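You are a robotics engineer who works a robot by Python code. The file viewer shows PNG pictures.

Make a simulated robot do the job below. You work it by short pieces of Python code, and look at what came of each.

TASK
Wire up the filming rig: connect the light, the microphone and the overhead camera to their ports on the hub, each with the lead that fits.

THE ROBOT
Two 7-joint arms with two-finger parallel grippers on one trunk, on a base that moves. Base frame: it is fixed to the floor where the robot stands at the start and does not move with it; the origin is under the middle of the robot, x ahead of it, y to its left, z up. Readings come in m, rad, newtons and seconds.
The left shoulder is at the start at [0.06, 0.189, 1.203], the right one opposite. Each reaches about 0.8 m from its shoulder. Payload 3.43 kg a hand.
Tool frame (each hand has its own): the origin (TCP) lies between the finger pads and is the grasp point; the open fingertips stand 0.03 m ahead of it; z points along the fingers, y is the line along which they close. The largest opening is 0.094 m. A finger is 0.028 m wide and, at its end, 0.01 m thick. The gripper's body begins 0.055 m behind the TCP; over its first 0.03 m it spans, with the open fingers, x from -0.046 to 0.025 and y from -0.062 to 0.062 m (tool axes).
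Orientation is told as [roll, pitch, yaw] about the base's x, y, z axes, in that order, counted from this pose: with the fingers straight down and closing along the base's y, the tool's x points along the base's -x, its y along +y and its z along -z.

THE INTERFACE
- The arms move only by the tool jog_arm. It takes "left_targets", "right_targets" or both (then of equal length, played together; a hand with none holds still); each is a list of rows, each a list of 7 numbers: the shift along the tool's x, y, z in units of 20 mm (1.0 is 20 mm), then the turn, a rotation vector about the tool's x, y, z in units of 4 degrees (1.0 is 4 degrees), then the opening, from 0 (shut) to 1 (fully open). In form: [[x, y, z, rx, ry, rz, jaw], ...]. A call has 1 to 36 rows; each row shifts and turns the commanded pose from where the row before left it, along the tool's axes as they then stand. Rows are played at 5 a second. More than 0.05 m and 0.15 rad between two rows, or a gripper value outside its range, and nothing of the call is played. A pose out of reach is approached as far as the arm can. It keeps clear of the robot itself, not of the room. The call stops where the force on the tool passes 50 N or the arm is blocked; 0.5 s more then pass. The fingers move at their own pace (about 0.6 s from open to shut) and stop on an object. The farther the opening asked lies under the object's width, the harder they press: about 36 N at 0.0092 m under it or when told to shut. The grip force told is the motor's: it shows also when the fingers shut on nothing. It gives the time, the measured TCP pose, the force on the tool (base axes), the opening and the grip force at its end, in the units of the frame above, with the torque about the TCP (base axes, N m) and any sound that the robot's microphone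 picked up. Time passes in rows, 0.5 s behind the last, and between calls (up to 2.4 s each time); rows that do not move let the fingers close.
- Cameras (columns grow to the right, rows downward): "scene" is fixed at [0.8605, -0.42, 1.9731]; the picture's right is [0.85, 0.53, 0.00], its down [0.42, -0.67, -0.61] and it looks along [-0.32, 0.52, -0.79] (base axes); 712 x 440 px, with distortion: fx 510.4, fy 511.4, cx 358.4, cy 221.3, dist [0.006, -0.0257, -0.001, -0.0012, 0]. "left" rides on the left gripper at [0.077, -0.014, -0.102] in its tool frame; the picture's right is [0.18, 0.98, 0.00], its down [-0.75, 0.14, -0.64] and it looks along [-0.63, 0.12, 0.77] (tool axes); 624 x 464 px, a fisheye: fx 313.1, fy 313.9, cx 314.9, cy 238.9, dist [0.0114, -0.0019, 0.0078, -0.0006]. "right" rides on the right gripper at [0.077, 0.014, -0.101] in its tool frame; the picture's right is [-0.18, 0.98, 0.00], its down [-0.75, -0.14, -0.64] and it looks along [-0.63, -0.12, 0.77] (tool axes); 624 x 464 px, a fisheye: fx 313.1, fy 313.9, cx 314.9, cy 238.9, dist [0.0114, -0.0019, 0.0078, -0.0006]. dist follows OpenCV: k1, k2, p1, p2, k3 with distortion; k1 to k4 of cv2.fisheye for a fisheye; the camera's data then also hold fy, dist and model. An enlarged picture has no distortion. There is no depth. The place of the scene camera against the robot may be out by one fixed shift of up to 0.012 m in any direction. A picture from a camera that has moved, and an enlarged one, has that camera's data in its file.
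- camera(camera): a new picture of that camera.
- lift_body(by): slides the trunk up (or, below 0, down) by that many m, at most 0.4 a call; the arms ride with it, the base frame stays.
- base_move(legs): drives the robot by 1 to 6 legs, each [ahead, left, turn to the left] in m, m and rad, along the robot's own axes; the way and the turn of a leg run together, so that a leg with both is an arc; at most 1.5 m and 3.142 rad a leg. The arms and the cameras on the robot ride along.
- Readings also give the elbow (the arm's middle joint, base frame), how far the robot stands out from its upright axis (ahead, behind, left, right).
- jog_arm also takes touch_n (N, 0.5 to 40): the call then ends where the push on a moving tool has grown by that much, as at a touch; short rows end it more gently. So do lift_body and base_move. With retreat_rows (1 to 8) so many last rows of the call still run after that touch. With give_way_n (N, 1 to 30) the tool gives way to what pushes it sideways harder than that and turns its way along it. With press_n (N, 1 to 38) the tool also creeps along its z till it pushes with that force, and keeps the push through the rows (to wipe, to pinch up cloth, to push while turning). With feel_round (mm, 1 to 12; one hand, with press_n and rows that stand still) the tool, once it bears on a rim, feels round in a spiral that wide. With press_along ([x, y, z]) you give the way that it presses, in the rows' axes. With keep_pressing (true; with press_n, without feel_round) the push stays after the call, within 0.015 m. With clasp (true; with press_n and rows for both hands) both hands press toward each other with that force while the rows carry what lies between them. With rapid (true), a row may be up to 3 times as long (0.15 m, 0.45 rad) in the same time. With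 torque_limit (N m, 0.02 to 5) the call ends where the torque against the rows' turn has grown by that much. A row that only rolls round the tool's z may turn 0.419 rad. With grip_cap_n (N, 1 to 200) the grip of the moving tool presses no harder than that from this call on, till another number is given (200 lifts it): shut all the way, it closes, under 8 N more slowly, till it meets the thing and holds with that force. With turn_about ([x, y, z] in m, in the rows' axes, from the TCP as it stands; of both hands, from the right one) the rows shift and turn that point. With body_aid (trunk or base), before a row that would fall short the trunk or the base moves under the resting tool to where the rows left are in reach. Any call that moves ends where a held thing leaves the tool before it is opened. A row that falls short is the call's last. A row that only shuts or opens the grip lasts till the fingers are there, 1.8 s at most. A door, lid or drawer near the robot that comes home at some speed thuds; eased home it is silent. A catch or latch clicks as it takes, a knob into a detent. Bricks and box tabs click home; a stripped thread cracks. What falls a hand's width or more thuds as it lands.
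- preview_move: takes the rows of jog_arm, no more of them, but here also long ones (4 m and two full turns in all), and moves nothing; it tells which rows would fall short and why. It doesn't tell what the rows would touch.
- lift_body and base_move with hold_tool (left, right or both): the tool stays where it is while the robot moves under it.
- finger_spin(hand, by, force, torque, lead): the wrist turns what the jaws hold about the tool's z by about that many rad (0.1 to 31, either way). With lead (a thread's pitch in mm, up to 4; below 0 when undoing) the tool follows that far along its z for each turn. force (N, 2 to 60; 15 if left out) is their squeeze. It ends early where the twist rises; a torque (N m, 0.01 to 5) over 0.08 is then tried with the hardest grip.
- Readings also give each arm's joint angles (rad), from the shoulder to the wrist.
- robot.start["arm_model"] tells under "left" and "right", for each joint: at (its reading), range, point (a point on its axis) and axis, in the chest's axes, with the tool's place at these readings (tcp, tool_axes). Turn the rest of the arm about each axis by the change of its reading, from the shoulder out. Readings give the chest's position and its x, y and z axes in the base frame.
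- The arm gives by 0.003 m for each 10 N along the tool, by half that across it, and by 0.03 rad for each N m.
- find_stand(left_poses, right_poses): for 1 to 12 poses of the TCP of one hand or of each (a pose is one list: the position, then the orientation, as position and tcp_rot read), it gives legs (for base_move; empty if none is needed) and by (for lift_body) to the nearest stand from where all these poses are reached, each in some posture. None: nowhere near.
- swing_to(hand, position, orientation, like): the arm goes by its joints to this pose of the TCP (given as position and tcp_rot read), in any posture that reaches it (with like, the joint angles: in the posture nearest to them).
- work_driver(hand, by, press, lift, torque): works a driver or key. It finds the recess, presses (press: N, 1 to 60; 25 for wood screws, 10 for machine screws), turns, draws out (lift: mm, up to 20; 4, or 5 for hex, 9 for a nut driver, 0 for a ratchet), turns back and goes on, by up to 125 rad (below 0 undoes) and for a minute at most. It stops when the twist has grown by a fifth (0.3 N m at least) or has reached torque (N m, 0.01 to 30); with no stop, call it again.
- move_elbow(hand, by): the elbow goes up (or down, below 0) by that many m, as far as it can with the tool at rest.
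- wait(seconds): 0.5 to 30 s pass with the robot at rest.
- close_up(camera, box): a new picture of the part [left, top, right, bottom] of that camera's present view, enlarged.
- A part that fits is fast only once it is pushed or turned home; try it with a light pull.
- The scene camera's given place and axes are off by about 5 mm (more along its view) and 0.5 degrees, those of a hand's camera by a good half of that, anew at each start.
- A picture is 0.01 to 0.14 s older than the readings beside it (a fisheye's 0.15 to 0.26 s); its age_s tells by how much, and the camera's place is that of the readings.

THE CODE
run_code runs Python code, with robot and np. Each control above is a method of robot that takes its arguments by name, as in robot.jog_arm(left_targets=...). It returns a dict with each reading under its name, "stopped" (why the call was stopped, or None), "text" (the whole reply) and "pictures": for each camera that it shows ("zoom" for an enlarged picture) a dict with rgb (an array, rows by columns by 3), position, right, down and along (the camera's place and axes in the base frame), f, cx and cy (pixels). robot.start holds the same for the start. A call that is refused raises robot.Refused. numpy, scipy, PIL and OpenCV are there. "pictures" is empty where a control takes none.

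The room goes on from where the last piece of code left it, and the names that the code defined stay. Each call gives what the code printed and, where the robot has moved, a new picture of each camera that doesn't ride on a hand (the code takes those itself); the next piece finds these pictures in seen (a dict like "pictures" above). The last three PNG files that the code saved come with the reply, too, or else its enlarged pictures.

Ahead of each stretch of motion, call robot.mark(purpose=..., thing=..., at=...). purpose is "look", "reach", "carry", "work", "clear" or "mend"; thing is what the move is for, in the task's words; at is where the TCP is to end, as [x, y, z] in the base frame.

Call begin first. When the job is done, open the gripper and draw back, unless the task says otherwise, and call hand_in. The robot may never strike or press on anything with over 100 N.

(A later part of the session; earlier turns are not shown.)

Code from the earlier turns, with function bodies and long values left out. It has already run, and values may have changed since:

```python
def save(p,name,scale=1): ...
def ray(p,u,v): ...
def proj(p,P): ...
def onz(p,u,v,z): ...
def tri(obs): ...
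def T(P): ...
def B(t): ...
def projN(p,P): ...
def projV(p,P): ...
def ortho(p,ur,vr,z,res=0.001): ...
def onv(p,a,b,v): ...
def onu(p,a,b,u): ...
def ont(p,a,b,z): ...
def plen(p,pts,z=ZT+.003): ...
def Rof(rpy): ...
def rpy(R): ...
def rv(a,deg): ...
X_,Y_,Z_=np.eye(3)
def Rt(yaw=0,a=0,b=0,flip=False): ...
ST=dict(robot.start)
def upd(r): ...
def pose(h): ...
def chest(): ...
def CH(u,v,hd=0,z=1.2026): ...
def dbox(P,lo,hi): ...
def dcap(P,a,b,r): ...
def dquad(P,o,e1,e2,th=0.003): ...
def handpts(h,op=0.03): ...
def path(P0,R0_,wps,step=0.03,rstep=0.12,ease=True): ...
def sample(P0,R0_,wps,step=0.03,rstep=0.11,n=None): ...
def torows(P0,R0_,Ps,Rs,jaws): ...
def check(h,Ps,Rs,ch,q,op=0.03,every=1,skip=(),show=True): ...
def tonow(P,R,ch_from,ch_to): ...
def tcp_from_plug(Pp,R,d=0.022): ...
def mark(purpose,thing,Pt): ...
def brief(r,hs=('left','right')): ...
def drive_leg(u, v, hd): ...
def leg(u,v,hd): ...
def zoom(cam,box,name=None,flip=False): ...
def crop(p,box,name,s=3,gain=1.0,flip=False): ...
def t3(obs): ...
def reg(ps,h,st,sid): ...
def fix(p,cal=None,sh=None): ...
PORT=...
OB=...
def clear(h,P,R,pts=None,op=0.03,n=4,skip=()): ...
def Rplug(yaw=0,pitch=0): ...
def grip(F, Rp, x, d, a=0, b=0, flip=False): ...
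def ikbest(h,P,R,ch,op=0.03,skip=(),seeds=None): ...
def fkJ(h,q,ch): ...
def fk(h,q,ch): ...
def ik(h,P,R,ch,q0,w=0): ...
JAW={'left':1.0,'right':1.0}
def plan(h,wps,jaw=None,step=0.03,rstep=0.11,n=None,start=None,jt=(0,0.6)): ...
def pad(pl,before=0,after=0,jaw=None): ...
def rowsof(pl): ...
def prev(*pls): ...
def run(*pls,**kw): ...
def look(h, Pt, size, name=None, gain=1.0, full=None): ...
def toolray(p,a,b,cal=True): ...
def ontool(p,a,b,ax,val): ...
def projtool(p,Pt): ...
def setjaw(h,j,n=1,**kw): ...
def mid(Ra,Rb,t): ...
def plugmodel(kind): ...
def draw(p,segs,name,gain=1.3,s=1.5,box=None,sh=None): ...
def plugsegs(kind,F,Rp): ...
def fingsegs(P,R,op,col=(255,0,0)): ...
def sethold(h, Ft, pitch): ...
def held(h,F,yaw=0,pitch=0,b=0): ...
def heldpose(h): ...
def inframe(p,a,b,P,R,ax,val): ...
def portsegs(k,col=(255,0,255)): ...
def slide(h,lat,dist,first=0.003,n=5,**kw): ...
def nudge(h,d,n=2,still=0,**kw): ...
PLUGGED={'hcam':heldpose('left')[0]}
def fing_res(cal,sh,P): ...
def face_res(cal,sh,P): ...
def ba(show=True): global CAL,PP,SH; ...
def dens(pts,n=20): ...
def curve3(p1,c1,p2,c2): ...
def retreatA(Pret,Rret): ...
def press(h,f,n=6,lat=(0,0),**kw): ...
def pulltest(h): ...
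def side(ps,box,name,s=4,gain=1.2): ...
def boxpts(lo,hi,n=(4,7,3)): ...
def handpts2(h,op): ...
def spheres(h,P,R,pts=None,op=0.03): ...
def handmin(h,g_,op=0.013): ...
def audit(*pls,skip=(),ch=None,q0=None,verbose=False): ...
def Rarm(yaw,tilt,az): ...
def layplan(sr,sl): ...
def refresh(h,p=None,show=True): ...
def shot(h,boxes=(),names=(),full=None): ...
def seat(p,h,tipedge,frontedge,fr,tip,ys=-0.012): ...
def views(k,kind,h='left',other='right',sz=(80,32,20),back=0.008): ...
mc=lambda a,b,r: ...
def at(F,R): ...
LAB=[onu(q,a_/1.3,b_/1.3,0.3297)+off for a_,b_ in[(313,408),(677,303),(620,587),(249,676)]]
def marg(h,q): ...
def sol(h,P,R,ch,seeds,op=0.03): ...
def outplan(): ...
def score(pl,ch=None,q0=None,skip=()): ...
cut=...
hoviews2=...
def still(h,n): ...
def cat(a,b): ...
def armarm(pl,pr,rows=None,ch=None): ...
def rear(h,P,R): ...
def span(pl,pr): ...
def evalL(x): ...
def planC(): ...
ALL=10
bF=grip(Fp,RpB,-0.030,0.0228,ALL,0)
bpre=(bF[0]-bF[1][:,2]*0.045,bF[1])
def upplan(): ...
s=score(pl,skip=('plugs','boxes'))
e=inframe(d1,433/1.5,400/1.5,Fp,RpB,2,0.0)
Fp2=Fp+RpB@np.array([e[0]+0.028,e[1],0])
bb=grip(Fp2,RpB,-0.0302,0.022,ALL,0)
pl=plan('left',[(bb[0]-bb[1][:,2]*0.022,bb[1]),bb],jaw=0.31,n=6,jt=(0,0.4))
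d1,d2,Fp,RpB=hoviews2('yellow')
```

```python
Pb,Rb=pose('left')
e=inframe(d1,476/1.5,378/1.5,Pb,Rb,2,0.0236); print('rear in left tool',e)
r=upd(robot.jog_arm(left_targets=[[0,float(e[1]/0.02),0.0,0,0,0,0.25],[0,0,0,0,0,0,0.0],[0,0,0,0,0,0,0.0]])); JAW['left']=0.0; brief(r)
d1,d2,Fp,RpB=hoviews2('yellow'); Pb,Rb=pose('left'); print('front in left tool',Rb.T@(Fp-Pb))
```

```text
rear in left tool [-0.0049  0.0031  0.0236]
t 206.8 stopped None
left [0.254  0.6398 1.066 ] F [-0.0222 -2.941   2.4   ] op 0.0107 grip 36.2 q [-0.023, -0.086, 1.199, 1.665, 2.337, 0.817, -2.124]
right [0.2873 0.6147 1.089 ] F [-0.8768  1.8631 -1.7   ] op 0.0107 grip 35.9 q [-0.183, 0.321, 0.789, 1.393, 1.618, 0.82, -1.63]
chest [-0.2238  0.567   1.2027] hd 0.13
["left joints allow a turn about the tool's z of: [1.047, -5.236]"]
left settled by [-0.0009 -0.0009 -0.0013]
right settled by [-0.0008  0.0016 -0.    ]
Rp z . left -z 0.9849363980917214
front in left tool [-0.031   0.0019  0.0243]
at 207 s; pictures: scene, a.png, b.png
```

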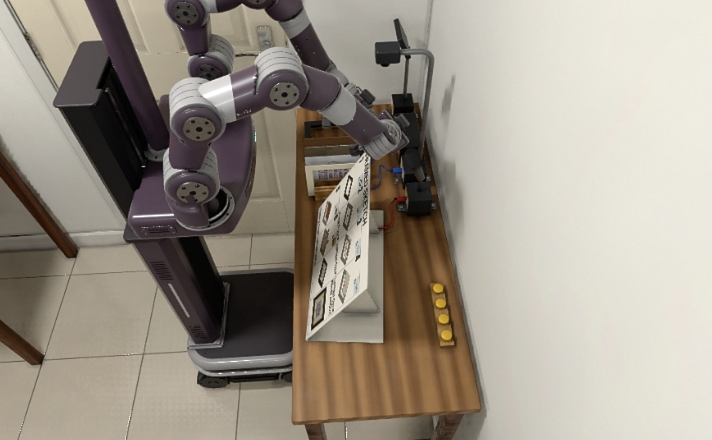

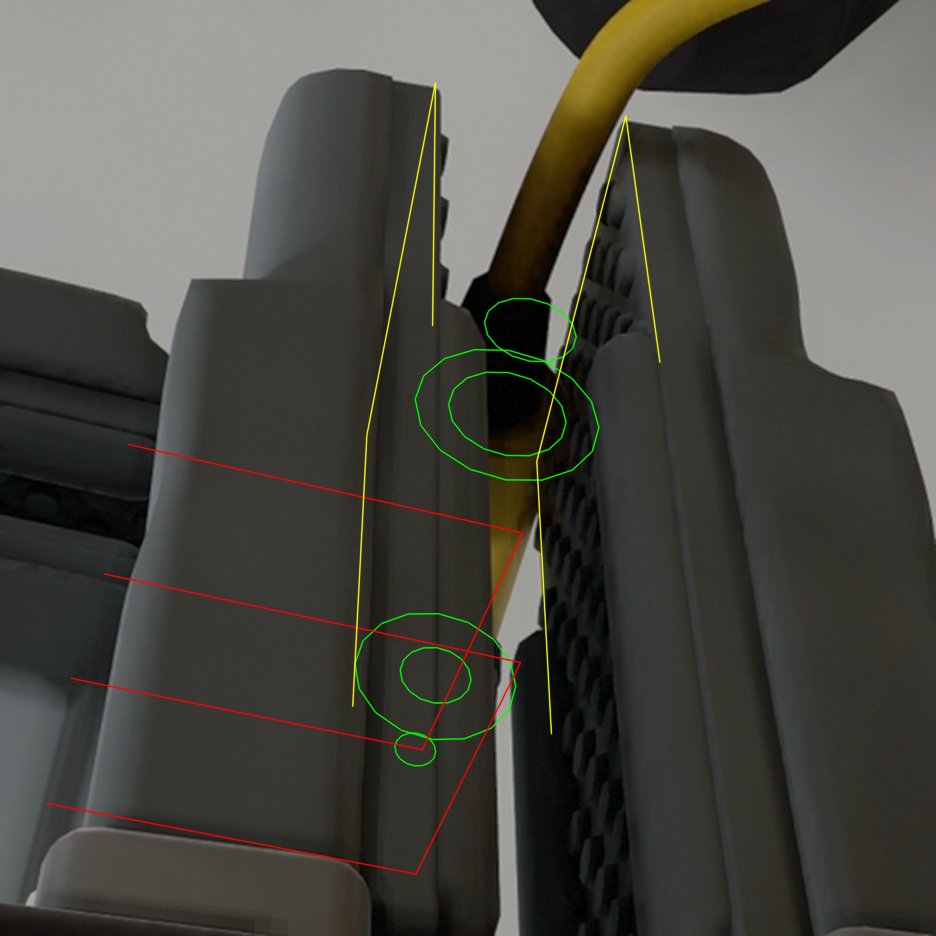

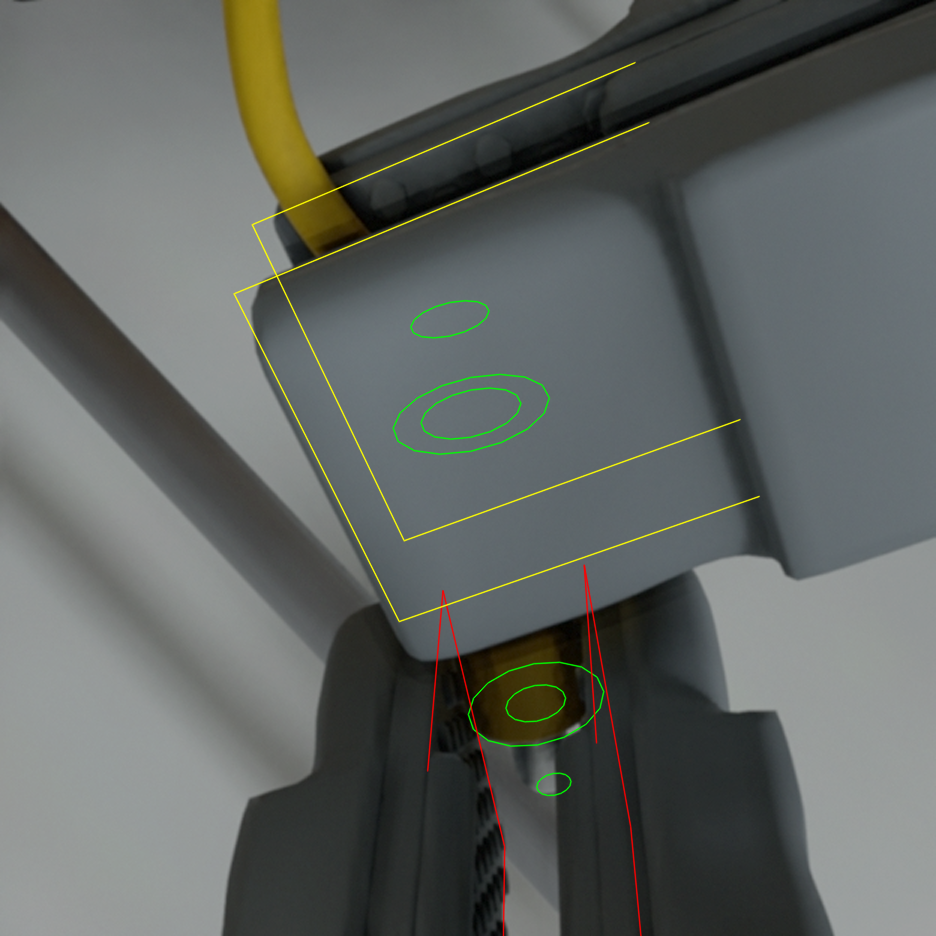

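```python
sethold('left',(-0.0315,0,0.0265),ALL)
Pa,Ra=pose('right'); Pr=Pa-Ra[:,2]*0.045-Ra[:,0]*0.003
p_a=plan('right',[(Pr,Ra)],n=3,start=(Pa-Ra[:,0]*0.001,Ra)); p_a['P0']=Pa
p_a['Ps']=np.r_[[Pa-Ra[:,0]*0.001]*2,p_a['Ps']]; p_a['Rs']=np.r_[[Ra,Ra],p_a['Rs']]; p_a['J']=np.array([0.35]*5)
audit(p_a)
if prev(p_a):
    mark('clear','light lead, second plug',Pr)
    r=run(p_a); shot('left')
    F,Rp=heldpose('left'); ps_=look('right',F-Rp[:,0]*0.012,130)
    draw(ps_,plugsegs('yellow',F,Rp)+fingsegs(*pose('left'),ST['left_opening'],(255,255,0)),'a.png'); brief(r)
```

```text
right rows 5 ikerr 0.0001 dq 0.03 j6 0.82..0.87 end q [-0.1   0.23  0.77  1.47  1.52  0.87 -1.59] [(0.045, 'board', 'cam', 0), (0.048, 'mic', 'fing', 0), (0.083, 'supp', 'cam', 0), (0.092, 'campost', 'fing', 0), (0.095, 'camhead', 'body', 0)]
preview: every row is in reach
t 208.6 stopped None
right [0.2756 0.5805 1.1156] F [-0.9088 -0.578  -0.2   ] op 0.0325 grip 0.1 q [-0.099, 0.22, 0.777, 1.48, 1.527, 0.873, -1.595]
chest [-0.2238  0.5669  1.2028] hd 0.12
["right joints allow a turn about the tool's z of: [4.712, -1.745]"]
 err [-0.0003 -0.0004  0.001 ] [ 0.09  0.   -0.07]
left settled by [-0.0007 -0.0011 -0.0017]
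right settled by [ 0.0006  0.0006 -0.0002]
t 208.6 stopped None
left [0.2539 0.6399 1.0655] F [ 0.2822  0.9057 -0.4   ] op 0.0107 grip 36.0 q [-0.023, -0.084, 1.199, 1.665, 2.337, 0.815, -2.122]
right [0.2756 0.5805 1.1156] F [-0.9088 -0.578  -0.2   ] op 0.0325 grip 0.1 q [-0.099, 0.22, 0.777, 1.48, 1.527, 0.873, -1.595]
chest [-0.2238  0.5669  1.2028] hd 0.12
["right joints allow a turn about the tool's z of: [4.712, -1.745]"]
at 209 s; pictures: scene, a.png
```

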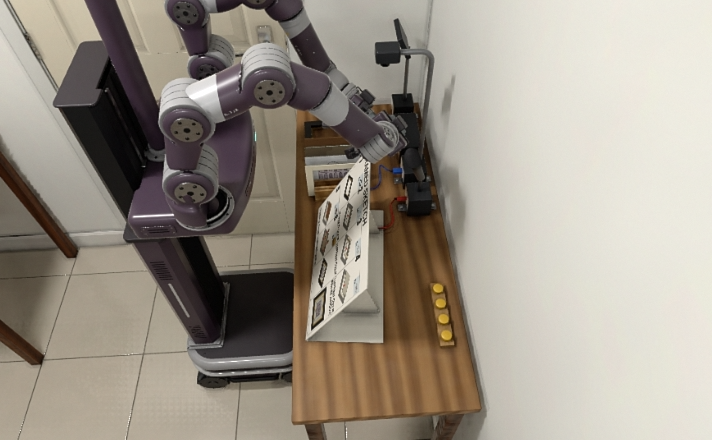

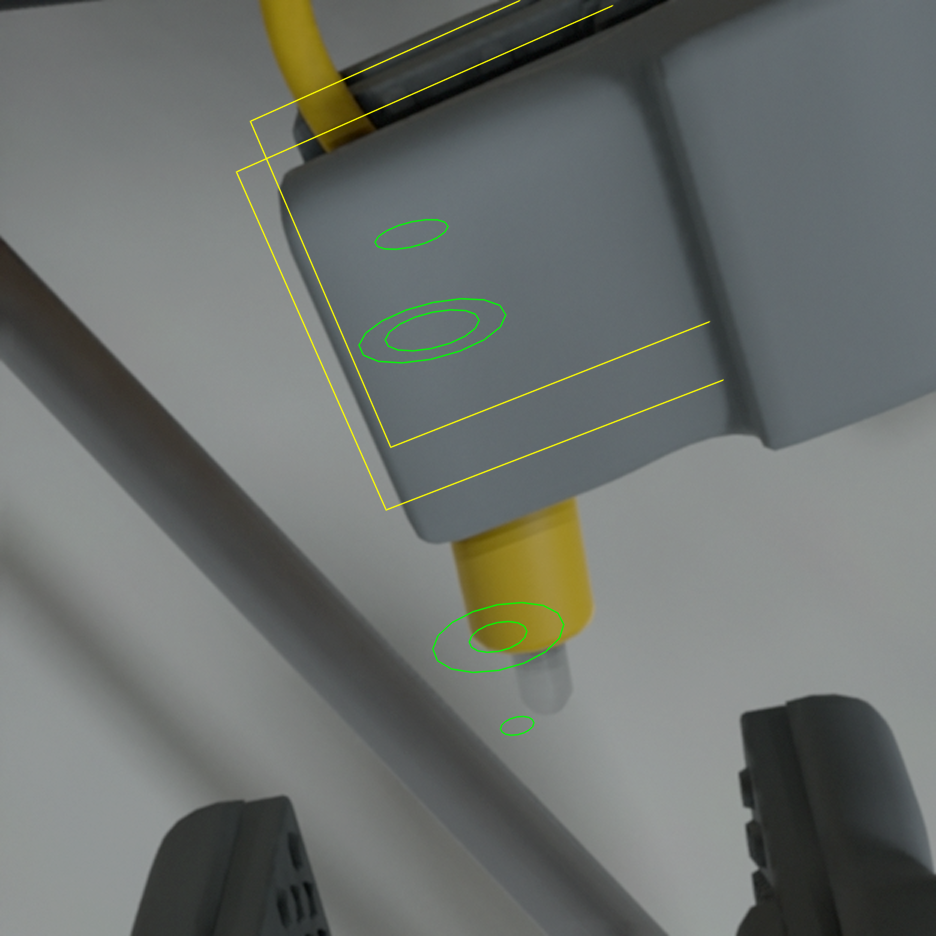

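```python
sethold('left',(-0.0308,0,0.0266),9.5)
preL=held('left',PORT['light']+[-0.0095-0.007,0.0015,-0.001])
def planL(): return plan('left',[held('left',(0.285,0.75,1.04),11,26,38),held('left',(0.28,0.86,0.985),4,12,18),held('left',(0.283,0.96,0.92),0,3,2),held('left',(0.297,0.997,0.858),0,0,0),preL],step=0.026)
pl=planL(); audit(pl,verbose=True); prev(pl)
P,R=held('left',PORT['light']); q=ik('left',P,R,chest(),pl['q'])[0]; C,rr,nm=spheres('left',P,R,fk('left',q,chest())[2],0.028); d=OB['light'](C)-rr
print({k:round(float(min(d[i] for i in range(len(d)) if nm[i]==k)),3) for k in set(nm)})
look('right',PORT['light'],40,'a.png',1.5)
```

```text
0 [0.252 0.65  1.062] [ 0.01 -0.07  1.18  1.66  2.28  0.8  -2.09] 0.000 [(0.04, 'board', 'fing'), (0.061, 'camhead', 'motor')]
1 [0.25  0.671 1.059] [ 0.08 -0.05  1.15  1.68  2.17  0.79 -2.05] 0.000 [(0.053, 'board', 'fing'), (0.062, 'camhead', 'motor')]
2 [0.248 0.695 1.054] [ 0.16 -0.02  1.1   1.69  2.05  0.78 -1.99] 0.000 [(0.066, 'camhead', 'motor'), (0.072, 'board', 'fing')]
3 [0.247 0.719 1.049] [ 0.24  0.02  1.06  1.69  1.93  0.77 -1.94] 0.000 [(0.074, 'camhead', 'body'), (0.094, 'board', 'fing')]
4 [0.245 0.743 1.043] [ 0.3   0.07  1.01  1.68  1.82  0.76 -1.88] 0.000 [(0.081, 'camhead', 'body'), (0.101, 'campost', 'fing')]
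5 [0.244 0.766 1.037] [ 0.36  0.11  0.96  1.67  1.7   0.72 -1.82] 0.000 [(0.092, 'camhead', 'body'), (0.105, 'rack', 'fing')]
6 [0.243 0.789 1.029] [ 0.39  0.16  0.89  1.66  1.57  0.66 -1.74] 0.000 [(0.096, 'rack', 'fing'), (0.104, 'camhead', 'body')]
7 [0.242 0.813 1.02 ] [ 0.42  0.22  0.82  1.66  1.44  0.6  -1.65] 0.000 [(0.09, 'rack', 'fing'), (0.106, 'light', 'motor')]
8 [0.242 0.835 1.011] [ 0.44  0.29  0.74  1.65  1.3   0.55 -1.54] 0.000 [(0.089, 'rack', 'fing'), (0.094, 'light', 'motor')]
9 [0.241 0.858 1.   ] [ 0.46  0.37  0.65  1.64  1.14  0.5  -1.43] 0.000 [(0.085, 'light', 'motor'), (0.089, 'rack', 'fing')]
10 [0.242 0.88  0.99 ] [ 0.48  0.44  0.59  1.63  1.    0.46 -1.33] 0.000 [(0.079, 'light', 'motor'), (0.097, 'rack', 'fing')]
11 [0.242 0.903 0.978] [ 0.5   0.52  0.53  1.61  0.87  0.43 -1.25] 0.000 [(0.077, 'light', 'motor'), (0.111, 'rack', 'fing')]
12 [0.244 0.926 0.966] [ 0.51  0.6   0.46  1.59  0.72  0.4  -1.14] 0.000 [(0.073, 'light', 'wrist'), (0.103, 'lwall', 'fore')]
13 [0.245 0.946 0.952] [ 0.52  0.68  0.4   1.56  0.56  0.38 -1.02] 0.000 [(0.07, 'light', 'wrist'), (0.089, 'lwall', 'body')]
14 [0.247 0.963 0.937] [ 0.52  0.76  0.35  1.53  0.4   0.36 -0.89] 0.000 [(0.069, 'light', 'wrist'), (0.077, 'lwall', 'body')]
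15 [0.251 0.978 0.918] [ 0.54  0.84  0.33  1.46  0.34  0.37 -0.85] 0.000 [(0.063, 'lwall', 'body'), (0.07, 'boxes', 'fing')]
16 [0.257 0.991 0.896] [ 0.55  0.94  0.3   1.38  0.28  0.38 -0.8 ] 0.000 [(0.051, 'lwall', 'body'), (0.056, 'boxes', 'fing')]
17 [0.264 0.998 0.874] [ 0.55  1.03  0.28  1.31  0.23  0.39 -0.75] 0.000 [(0.045, 'lwall', 'body'), (0.047, 'boxes', 'fing')]
18 [0.273 1.002 0.856] [ 0.54  1.11  0.26  1.23  0.22  0.41 -0.74] 0.000 [(0.038, 'boxes', 'fing'), (0.041, 'lwall', 'body')]
19 [0.278 1.003 0.846] [ 0.54  1.15  0.25  1.19  0.21  0.42 -0.73] 0.000 [(0.032, 'boxes', 'fing'), (0.034, 'table', 'fing')]
left rows 20 ikerr 0.0001 dq 0.16 j6 0.36..0.80 end q [ 0.54  1.15  0.25  1.19  0.21  0.42 -0.73] [(0.032, 'boxes', 'fing', 19), (0.034, 'table', 'fing', 19), (0.04, 'board', 'fing', 0), (0.04, 'lwall', 'body', 19), (0.041, 'frame', 'fing', 19)]
preview: every row is in reach
{'sh': 0.338, 'fore': 0.045, 'elbow': 0.123, 'cam': 0.122, 'upper': 0.195, 'body': 0.052, 'fing': 0.055, 'motor': 0.032, 'wrist': 0.044}
at 209 s; pictures: scene, a.png
```

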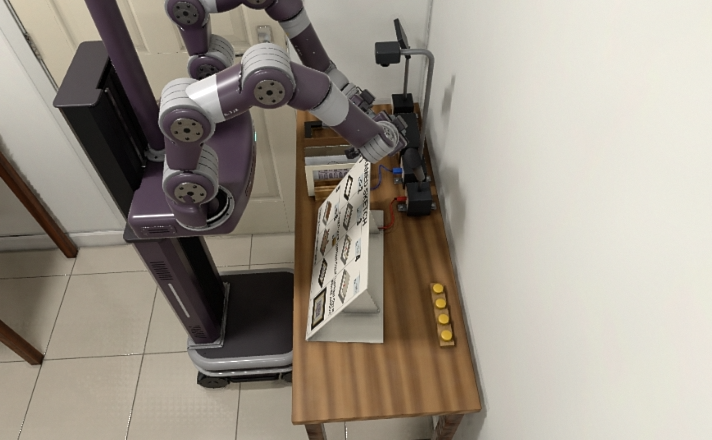

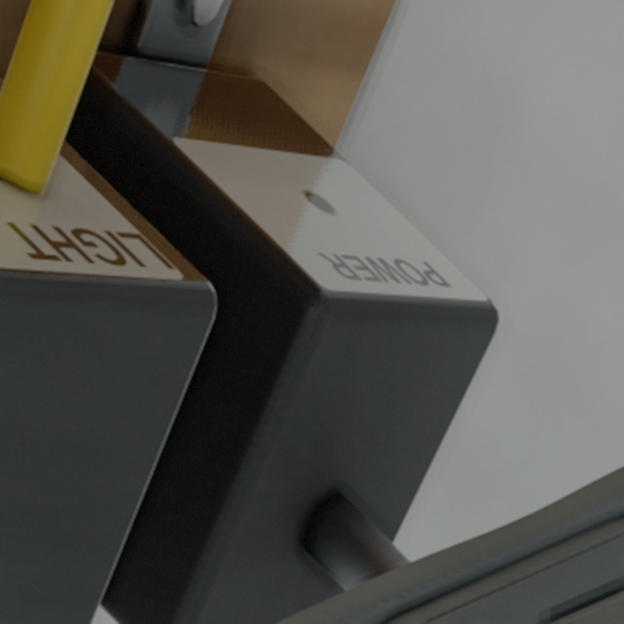

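```python
mark('carry','light lead, second plug to light POWER port',preL[0])
r=run(cut(pl,0,16))
ps=shot('left',full='a.png'); pp=look('left',PORT['light'],90); draw(pp,portsegs('light'),'b.png',1.5,1.3); look('right',(0.26,0.92,0.83),170,'c.png',1.5)
```

```text
t 212.4 stopped None
left [0.2516 0.9774 0.9211] F [-0.2564 -0.1851  0.5   ] op 0.0107 grip 36.0 q [0.541, 0.801, 0.387, 1.443, 0.346, 0.365, -0.859]
chest [-0.2224  0.5677  1.2027] hd 0.12
["left joints allow a turn about the tool's z of: [2.094, -3.84]"]
 err [ 0.0004 -0.0007  0.0031] [ 0.04 -0.13 -0.12]
left settled by [ 0.0002 -0.0004 -0.0007]
right settled by [0.     0.0009 0.0012]
at 212 s; pictures: scene, a.png, b.png, c.png
```

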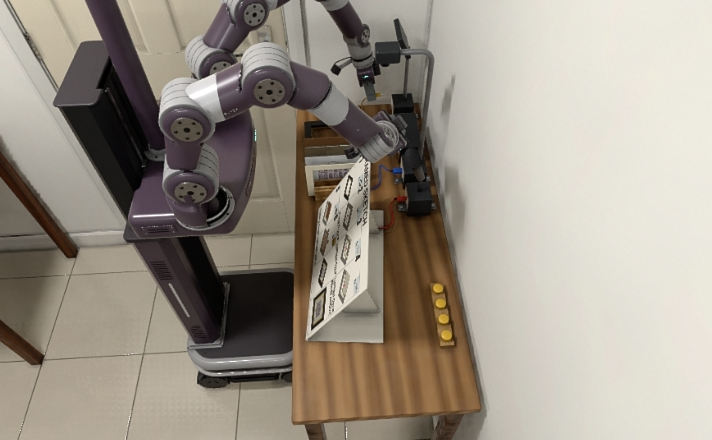

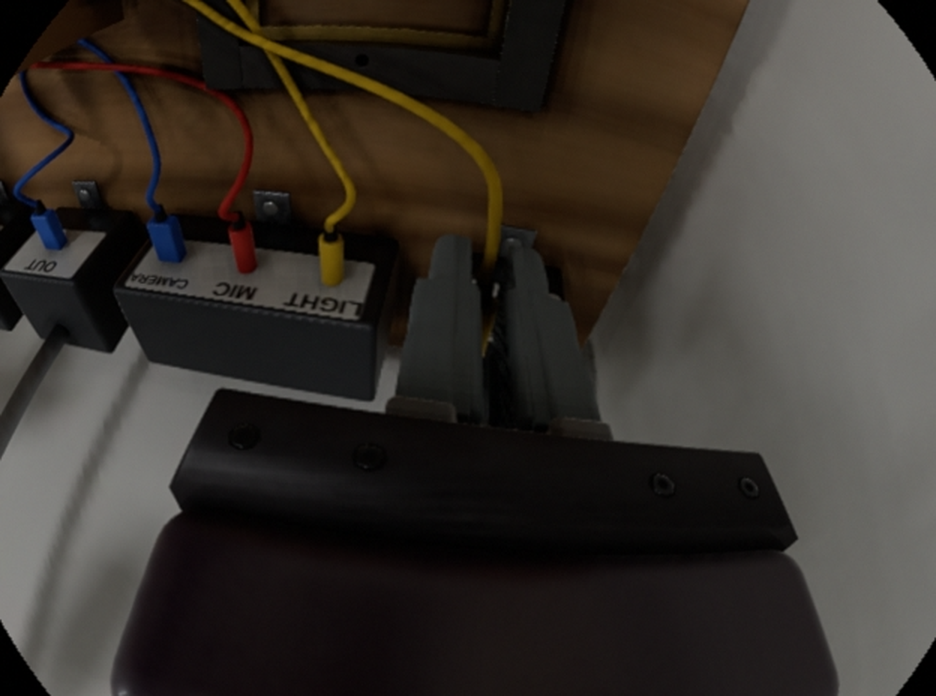

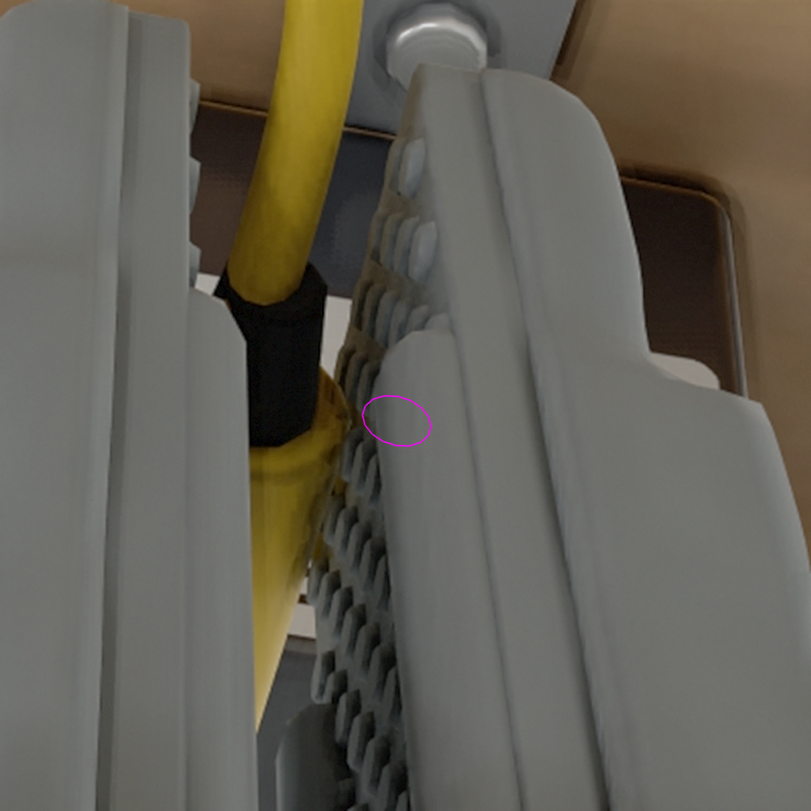

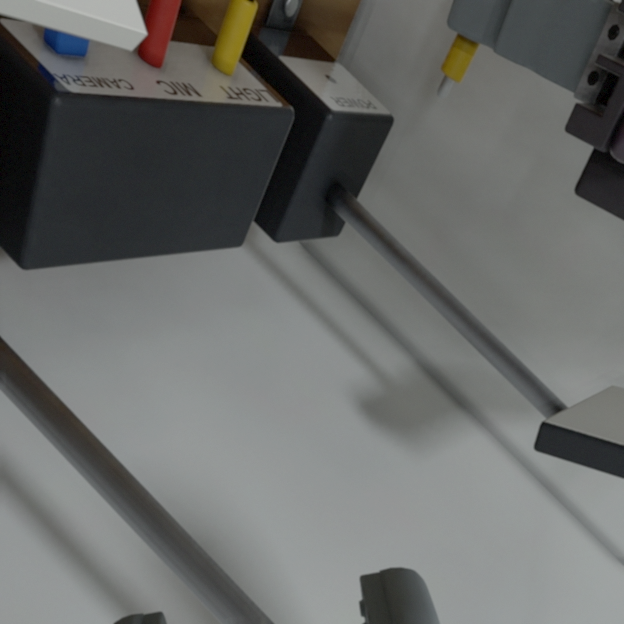

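```python
pl=plan('left',[held('left',(0.297,0.997,0.858),0,0,0),preL],step=0.02); audit(pl)
r=run(pl)
vs=views('light','yellow',sz=(200,24,24),back=0.006)
```

```text
left rows 7 ikerr 0.0000 dq 0.06 j6 0.37..0.42 end q [ 0.54  1.13  0.3   1.16  0.21  0.42 -0.73] [(0.032, 'boxes', 'fing', 6), (0.034, 'table', 'fing', 6), (0.04, 'lwall', 'body', 6), (0.041, 'frame', 'fing', 6), (0.048, 'light', 'motor', 6)]
t 214.3 stopped None
left [0.2776 1.0051 0.8434] F [-0.7465 -0.6948  0.    ] op 0.0107 grip 36.6 q [0.548, 1.127, 0.305, 1.157, 0.229, 0.415, -0.752]
chest [-0.222   0.5681  1.2027] hd 0.13
["left joints allow a turn about the tool's z of: [2.269, -3.665]"]
 err [-0.0009  0.0025 -0.0024] [-0.28 -0.18  0.08]
left settled by [-0.0001 -0.0002 -0.0016]
right settled by [-0.      0.0009  0.0012]
front-port [-0.0175  0.0037 -0.0049] axis [1.     0.0025 0.0012]
at 214 s; pictures: scene, a.png, b.png, c.png
```

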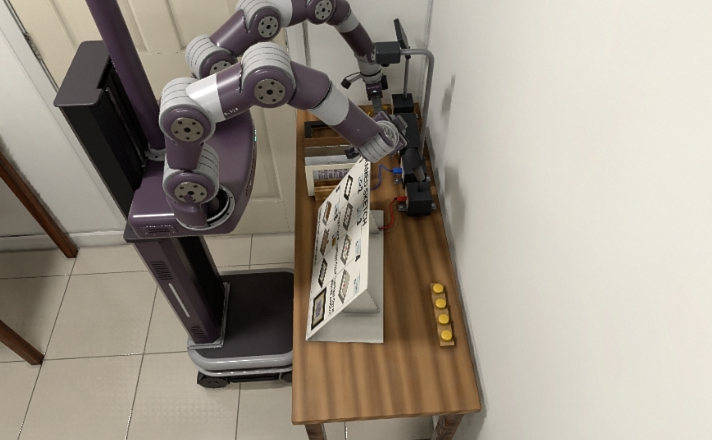

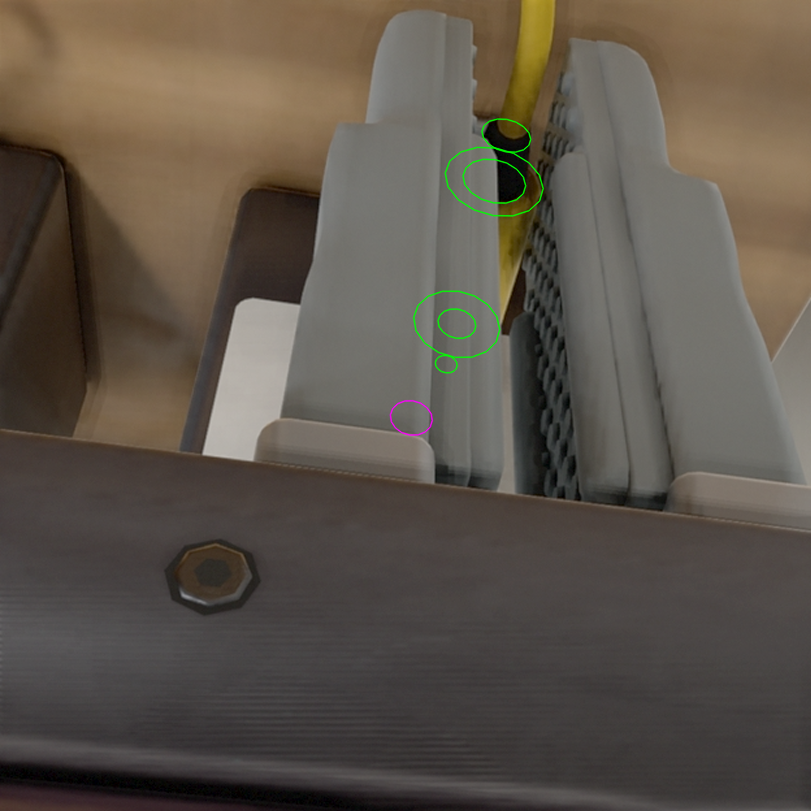

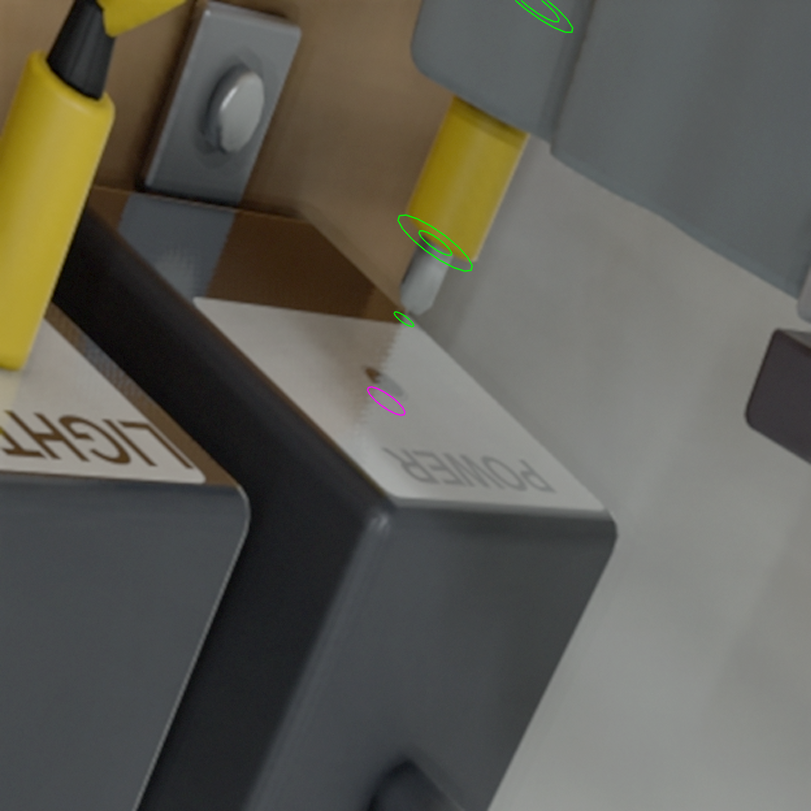

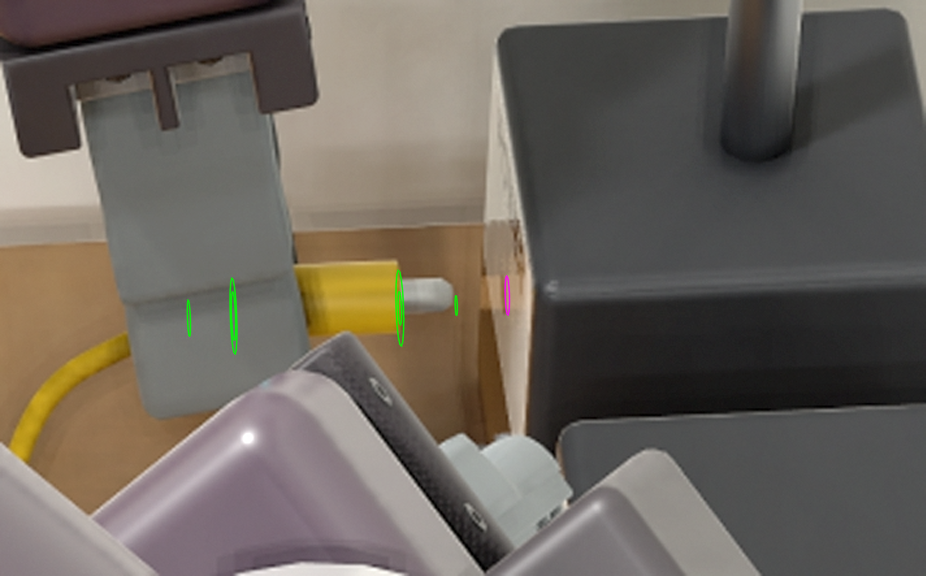

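```python
q=fix(vs[1]); hole=onu(q,385/1.3,381/1.3,0.3297); cs=[onu(q,a/1.3,b/1.3,0.3297) for a,b in((191,297),(407,323),(612,512),(391,498))]
print(hole-PORT['light']); [print(c-hole) for c in cs]
pz=look('left',PORT['light']+[0,-0.022,-0.008],60,'a.png',1.5); print(heldpose('left')[0]-PORT['light'])
```

```text
[-0.      0.006  -0.0049]
[ 0.     -0.0321 -0.0152]
[ 0.      0.0266 -0.0165]
[0.     0.0297 0.0281]
[ 0.     -0.0341  0.0288]
[-0.0175  0.0037 -0.0049]
at 214 s; pictures: a.png
```

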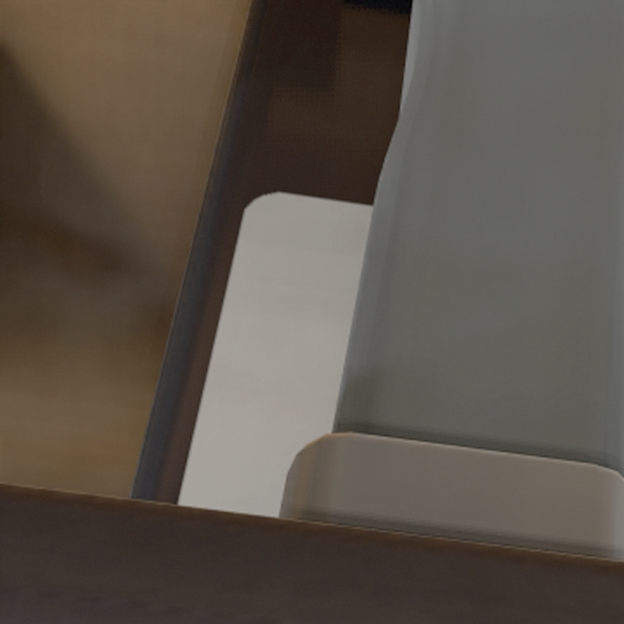

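```python
q=fix(pz); L1=[onu(q,a,b,0.3297)-PORT['light'] for a,b in((243,215),(178,503),(285,192),(372,205))]; print(np.array(L1))
q=fix(pp); L2=[onu(q,a/1.3,b/1.3,0.3297)-PORT['light'] for a,b in((719,386),(690,359),(205,275),(345,298),(735,215))]; print(np.array(L2))
q=fix(pz); print('box left edge',[onu(q,a,b,0.3297)-PORT['light'] for a,b in((268,20),(150,480))])
pz2=look('left',PORT['hlight']+[-0.01,0,0],70); draw(pz2,plugsegs('yellow',PORT['hlight'],np.eye(3)),'a.png',1.5,1.3)
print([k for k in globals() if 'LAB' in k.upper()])
```

```text
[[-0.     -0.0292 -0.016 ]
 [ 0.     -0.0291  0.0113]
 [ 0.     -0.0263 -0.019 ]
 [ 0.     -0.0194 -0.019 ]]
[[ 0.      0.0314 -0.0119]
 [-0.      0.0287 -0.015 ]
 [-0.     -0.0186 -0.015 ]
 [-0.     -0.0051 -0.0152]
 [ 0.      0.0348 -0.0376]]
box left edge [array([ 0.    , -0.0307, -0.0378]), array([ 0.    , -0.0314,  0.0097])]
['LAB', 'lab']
at 214 s; pictures: a.png
```

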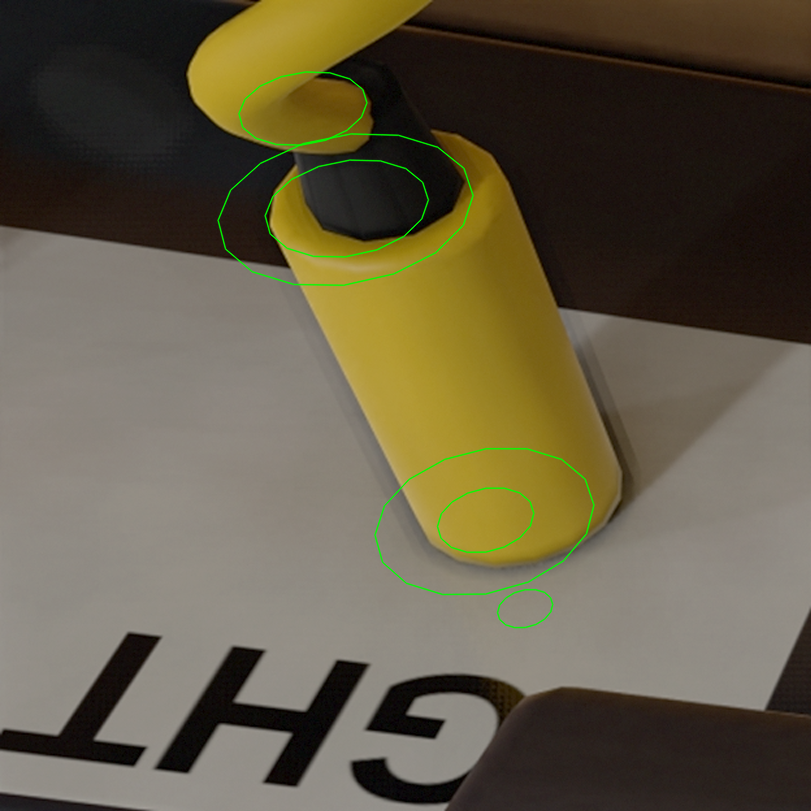

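```python
print(onu(fix(pz2),519/1.3,494/1.3,0.3297)-PORT['hlight'],LAB)
mark('work','light lead, second plug into light POWER port',pose('left')[0]+[0.0175,-0.0027,0.0018])
r=nudge('left',(0.005,-0.0026,0.0018),2)
vs=views('light','yellow',sz=(200,20,24),back=0.004); pz=look('left',PORT['light']+[0,-0.022,-0.008],60,'c.png',1.5)
```

```text
[ 0.      0.0011 -0.0024] [array([0.3297, 0.5666, 0.809 ]), array([0.3297, 0.6292, 0.8096]), array([0.3297, 0.6298, 0.853 ]), array([0.3297, 0.5675, 0.8524])]
t 214.9 stopped None
left [0.2823 1.0039 0.8447] F [-0.107  -0.6622 -0.8   ] op 0.0107 grip 35.4 q [0.541, 1.133, 0.297, 1.148, 0.22, 0.426, -0.735]
chest [-0.222   0.5679  1.2026] hd 0.13
["left joints allow a turn about the tool's z of: [2.269, -3.665]"]
moved [ 0.0049 -0.0009  0.0029] front [0.3171 1.0038 0.8237]
right settled by [-0.      0.001   0.0012]
front-port [-0.0129  0.0022 -0.0016] axis [1.     0.0004 0.0027]
at 215 s; pictures: scene, a.png, b.png, c.png
```

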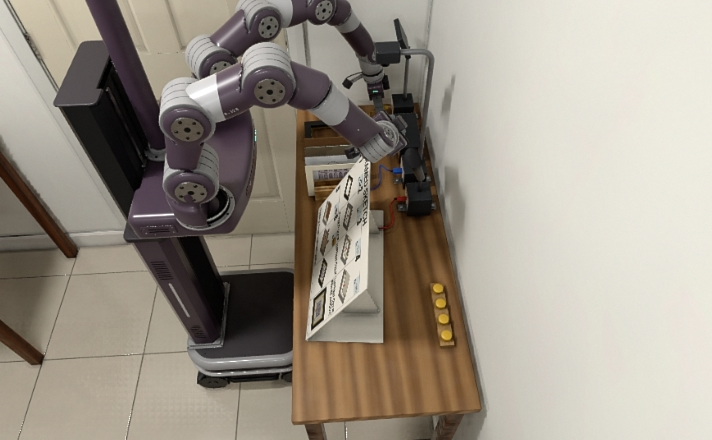

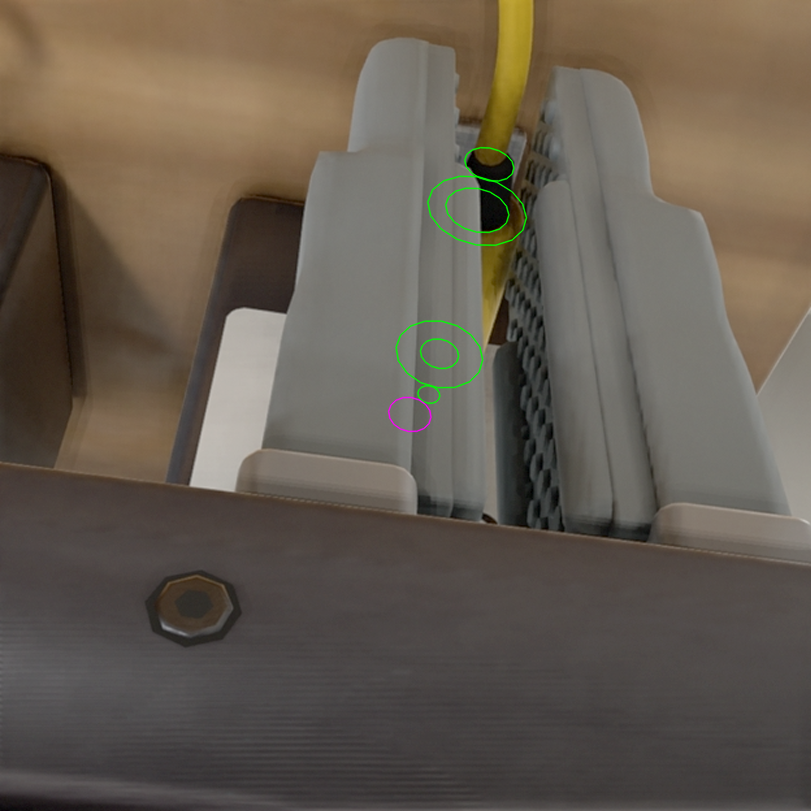

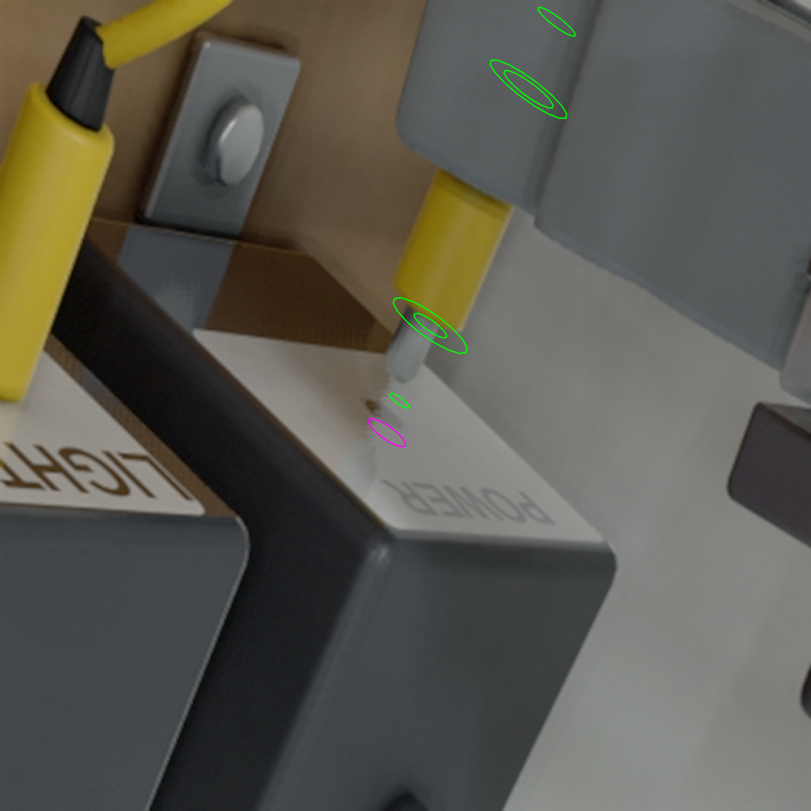

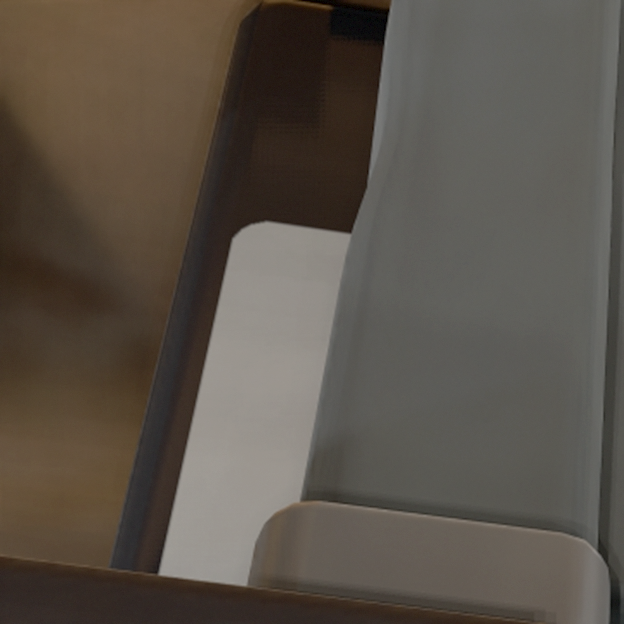

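```python
q=fix(pz); L1=np.array([onu(q,a,b,0.3297) for a,b in((231,243),(160,572),(275,221),(350,233))])
pt=np.array([0.3297,L1[:2,1].mean()+0.031,L1[2:,2].mean()+0.0163]); print(pt-PORT['light'],'front-port',heldpose('left')[0]-pt)
```

```text
[0.     0.0017 0.0001] front-port [-0.0129  0.0006 -0.0017]
at 215 s; pictures: none, as the robot has not moved
```

```python
r=slide('left',(-0.0005,0.0004),0.010,first=0.002,n=4,touch_n=6)
p=look('right',PORT['light']-[0.004,0,0],20,'a.png',1.5); p=look('scene',PORT['light']-[0.008,0,0],20,'b.png',1.2)
```

```text
t 216.6 stopped stopped in row 5 (left hand): the force on the tool changed by as much as was asked; the commanded pose now lies on the row's line, as far along as the tool got
left [0.2887 1.002  0.8457] F [-0.2311  3.6162  0.3   ] op 0.0107 grip 36.4 q [0.527, 1.152, 0.279, 1.124, 0.187, 0.449, -0.682]
chest [-0.2221  0.5688  1.2034] hd 0.12
["left joints allow a turn about the tool's z of: [2.269, -3.665]", "stopped in row 5 (left hand): the force on the tool changed by as much as was asked; the commanded pose now lies on the row's line, as far along as the tool got"]
 err [-0.0033 -0.0009  0.0002] [0.18 0.2  0.56]
moved [ 0.0067 -0.0014  0.0006] front [0.3234 1.0023 0.8245] torque [0.0734 0.0334 0.14  ]
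right settled by [0.0002 0.001  0.0001]
at 217 s; pictures: scene, a.png, b.png
```

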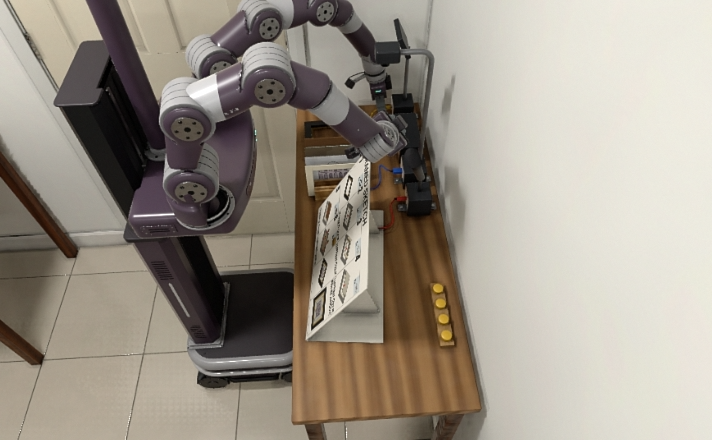

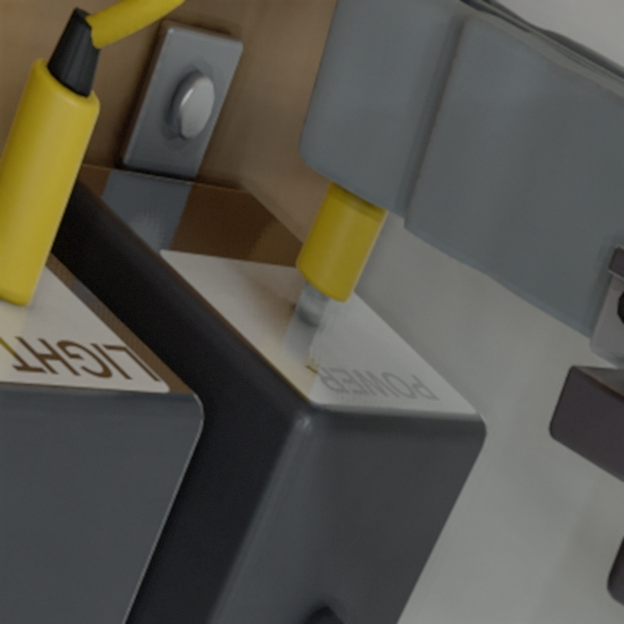

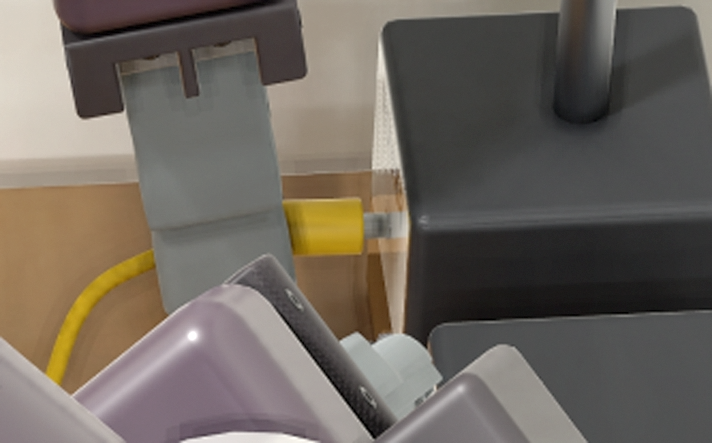

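```python
r=press('left',18,3,lat=(0.001,0.0),feel_round=2)
p=look('right',PORT['light']-[0.004,0,0],20,'a.png',1.5); p=look('scene',PORT['light']-[0.008,0,0],20,'b.png',1.2); print(pose('left')[1][:,2])
```

```text
t 227.5 stopped stopped in row 3 (left hand): it sank and bears again, or is held from two sides; the commanded pose is now the measured one
left [0.2966 1.0032 0.8478] F [-4.7494  1.4469  1.7   ] op 0.0107 grip 35.9 q [0.506, 1.19, 0.248, 1.073, 0.091, 0.508, -0.59]
chest [-0.2239  0.568   1.2041] hd 0.11
["left joints allow a turn about the tool's z of: [2.269, -3.491]", 'the left tool went since the first touch: [0.0055, 0.004, 0.0013]', 'heard: snap', 'stopped in row 3 (left hand): it sank and bears again, or is held from two sides; the commanded pose is now the measured one']
moved [0.0079 0.0012 0.0021] front [0.3306 1.0036 0.8255] torque [ 0.0023 -0.014   0.07  ]
right settled by [0.0002 0.0009 0.0001]
[ 0.1307  0.0212 -0.9912]
at 227 s; pictures: scene, a.png, b.png
```

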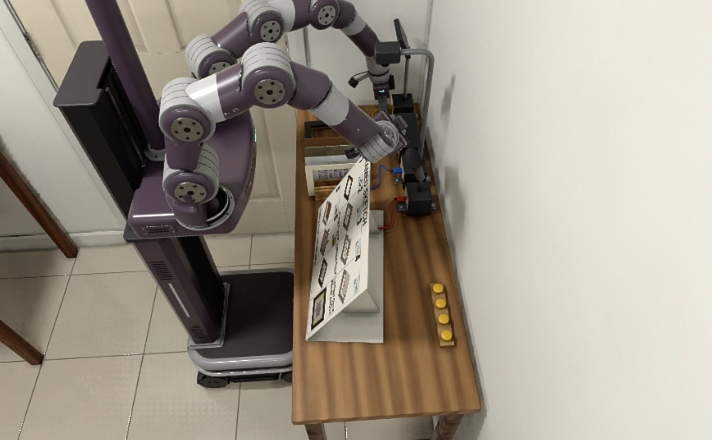

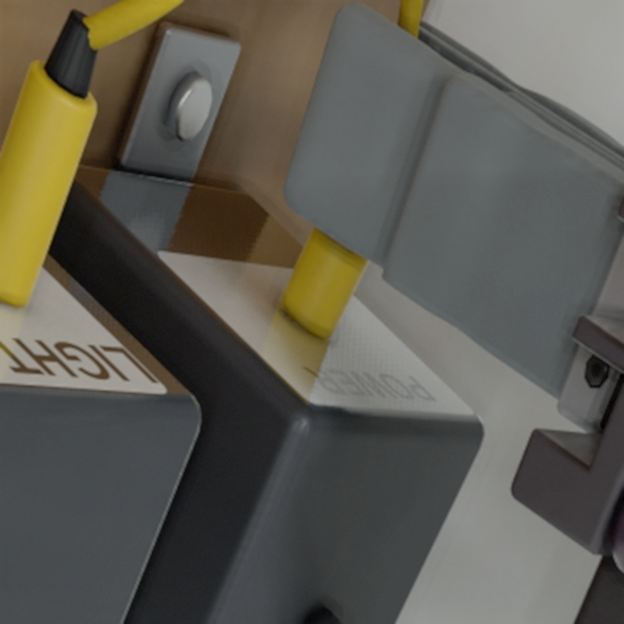

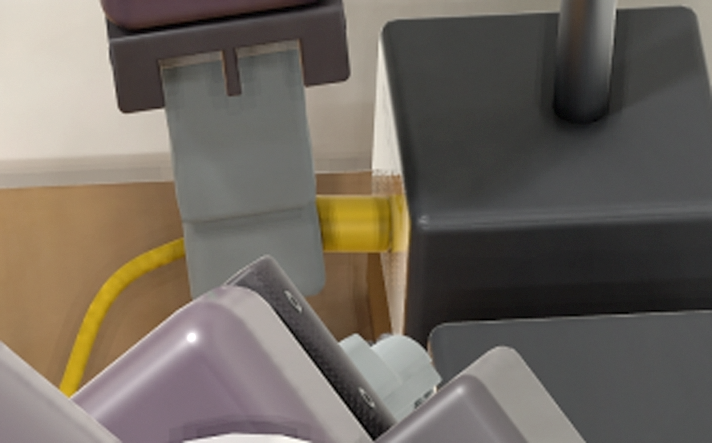

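```python
PLUGGED['light']=heldpose('left')[0]
r=nudge('left',(-0.003,0.0002,0.0002),3,2)
p=look('right',PORT['light']-[0.004,0,0],20,'a.png',1.5); p=look('scene',PORT['light']-[0.008,0,0],20,'b.png',1.2)
```

```text
t 228.5 stopped None
left [0.2964 1.0033 0.8476] F [ 4.5545 -0.6906  0.9   ] op 0.0107 grip 36.1 q [0.51, 1.18, 0.255, 1.084, 0.103, 0.494, -0.607]
chest [-0.2219  0.569   1.2045] hd 0.11
["left joints allow a turn about the tool's z of: [2.269, -3.491]"]
moved [-0.0002  0.0001 -0.0002] front [0.3305 1.0036 0.8254]
right settled by [ 0.0008 -0.0002  0.    ]
at 229 s; pictures: scene, a.png, b.png
```

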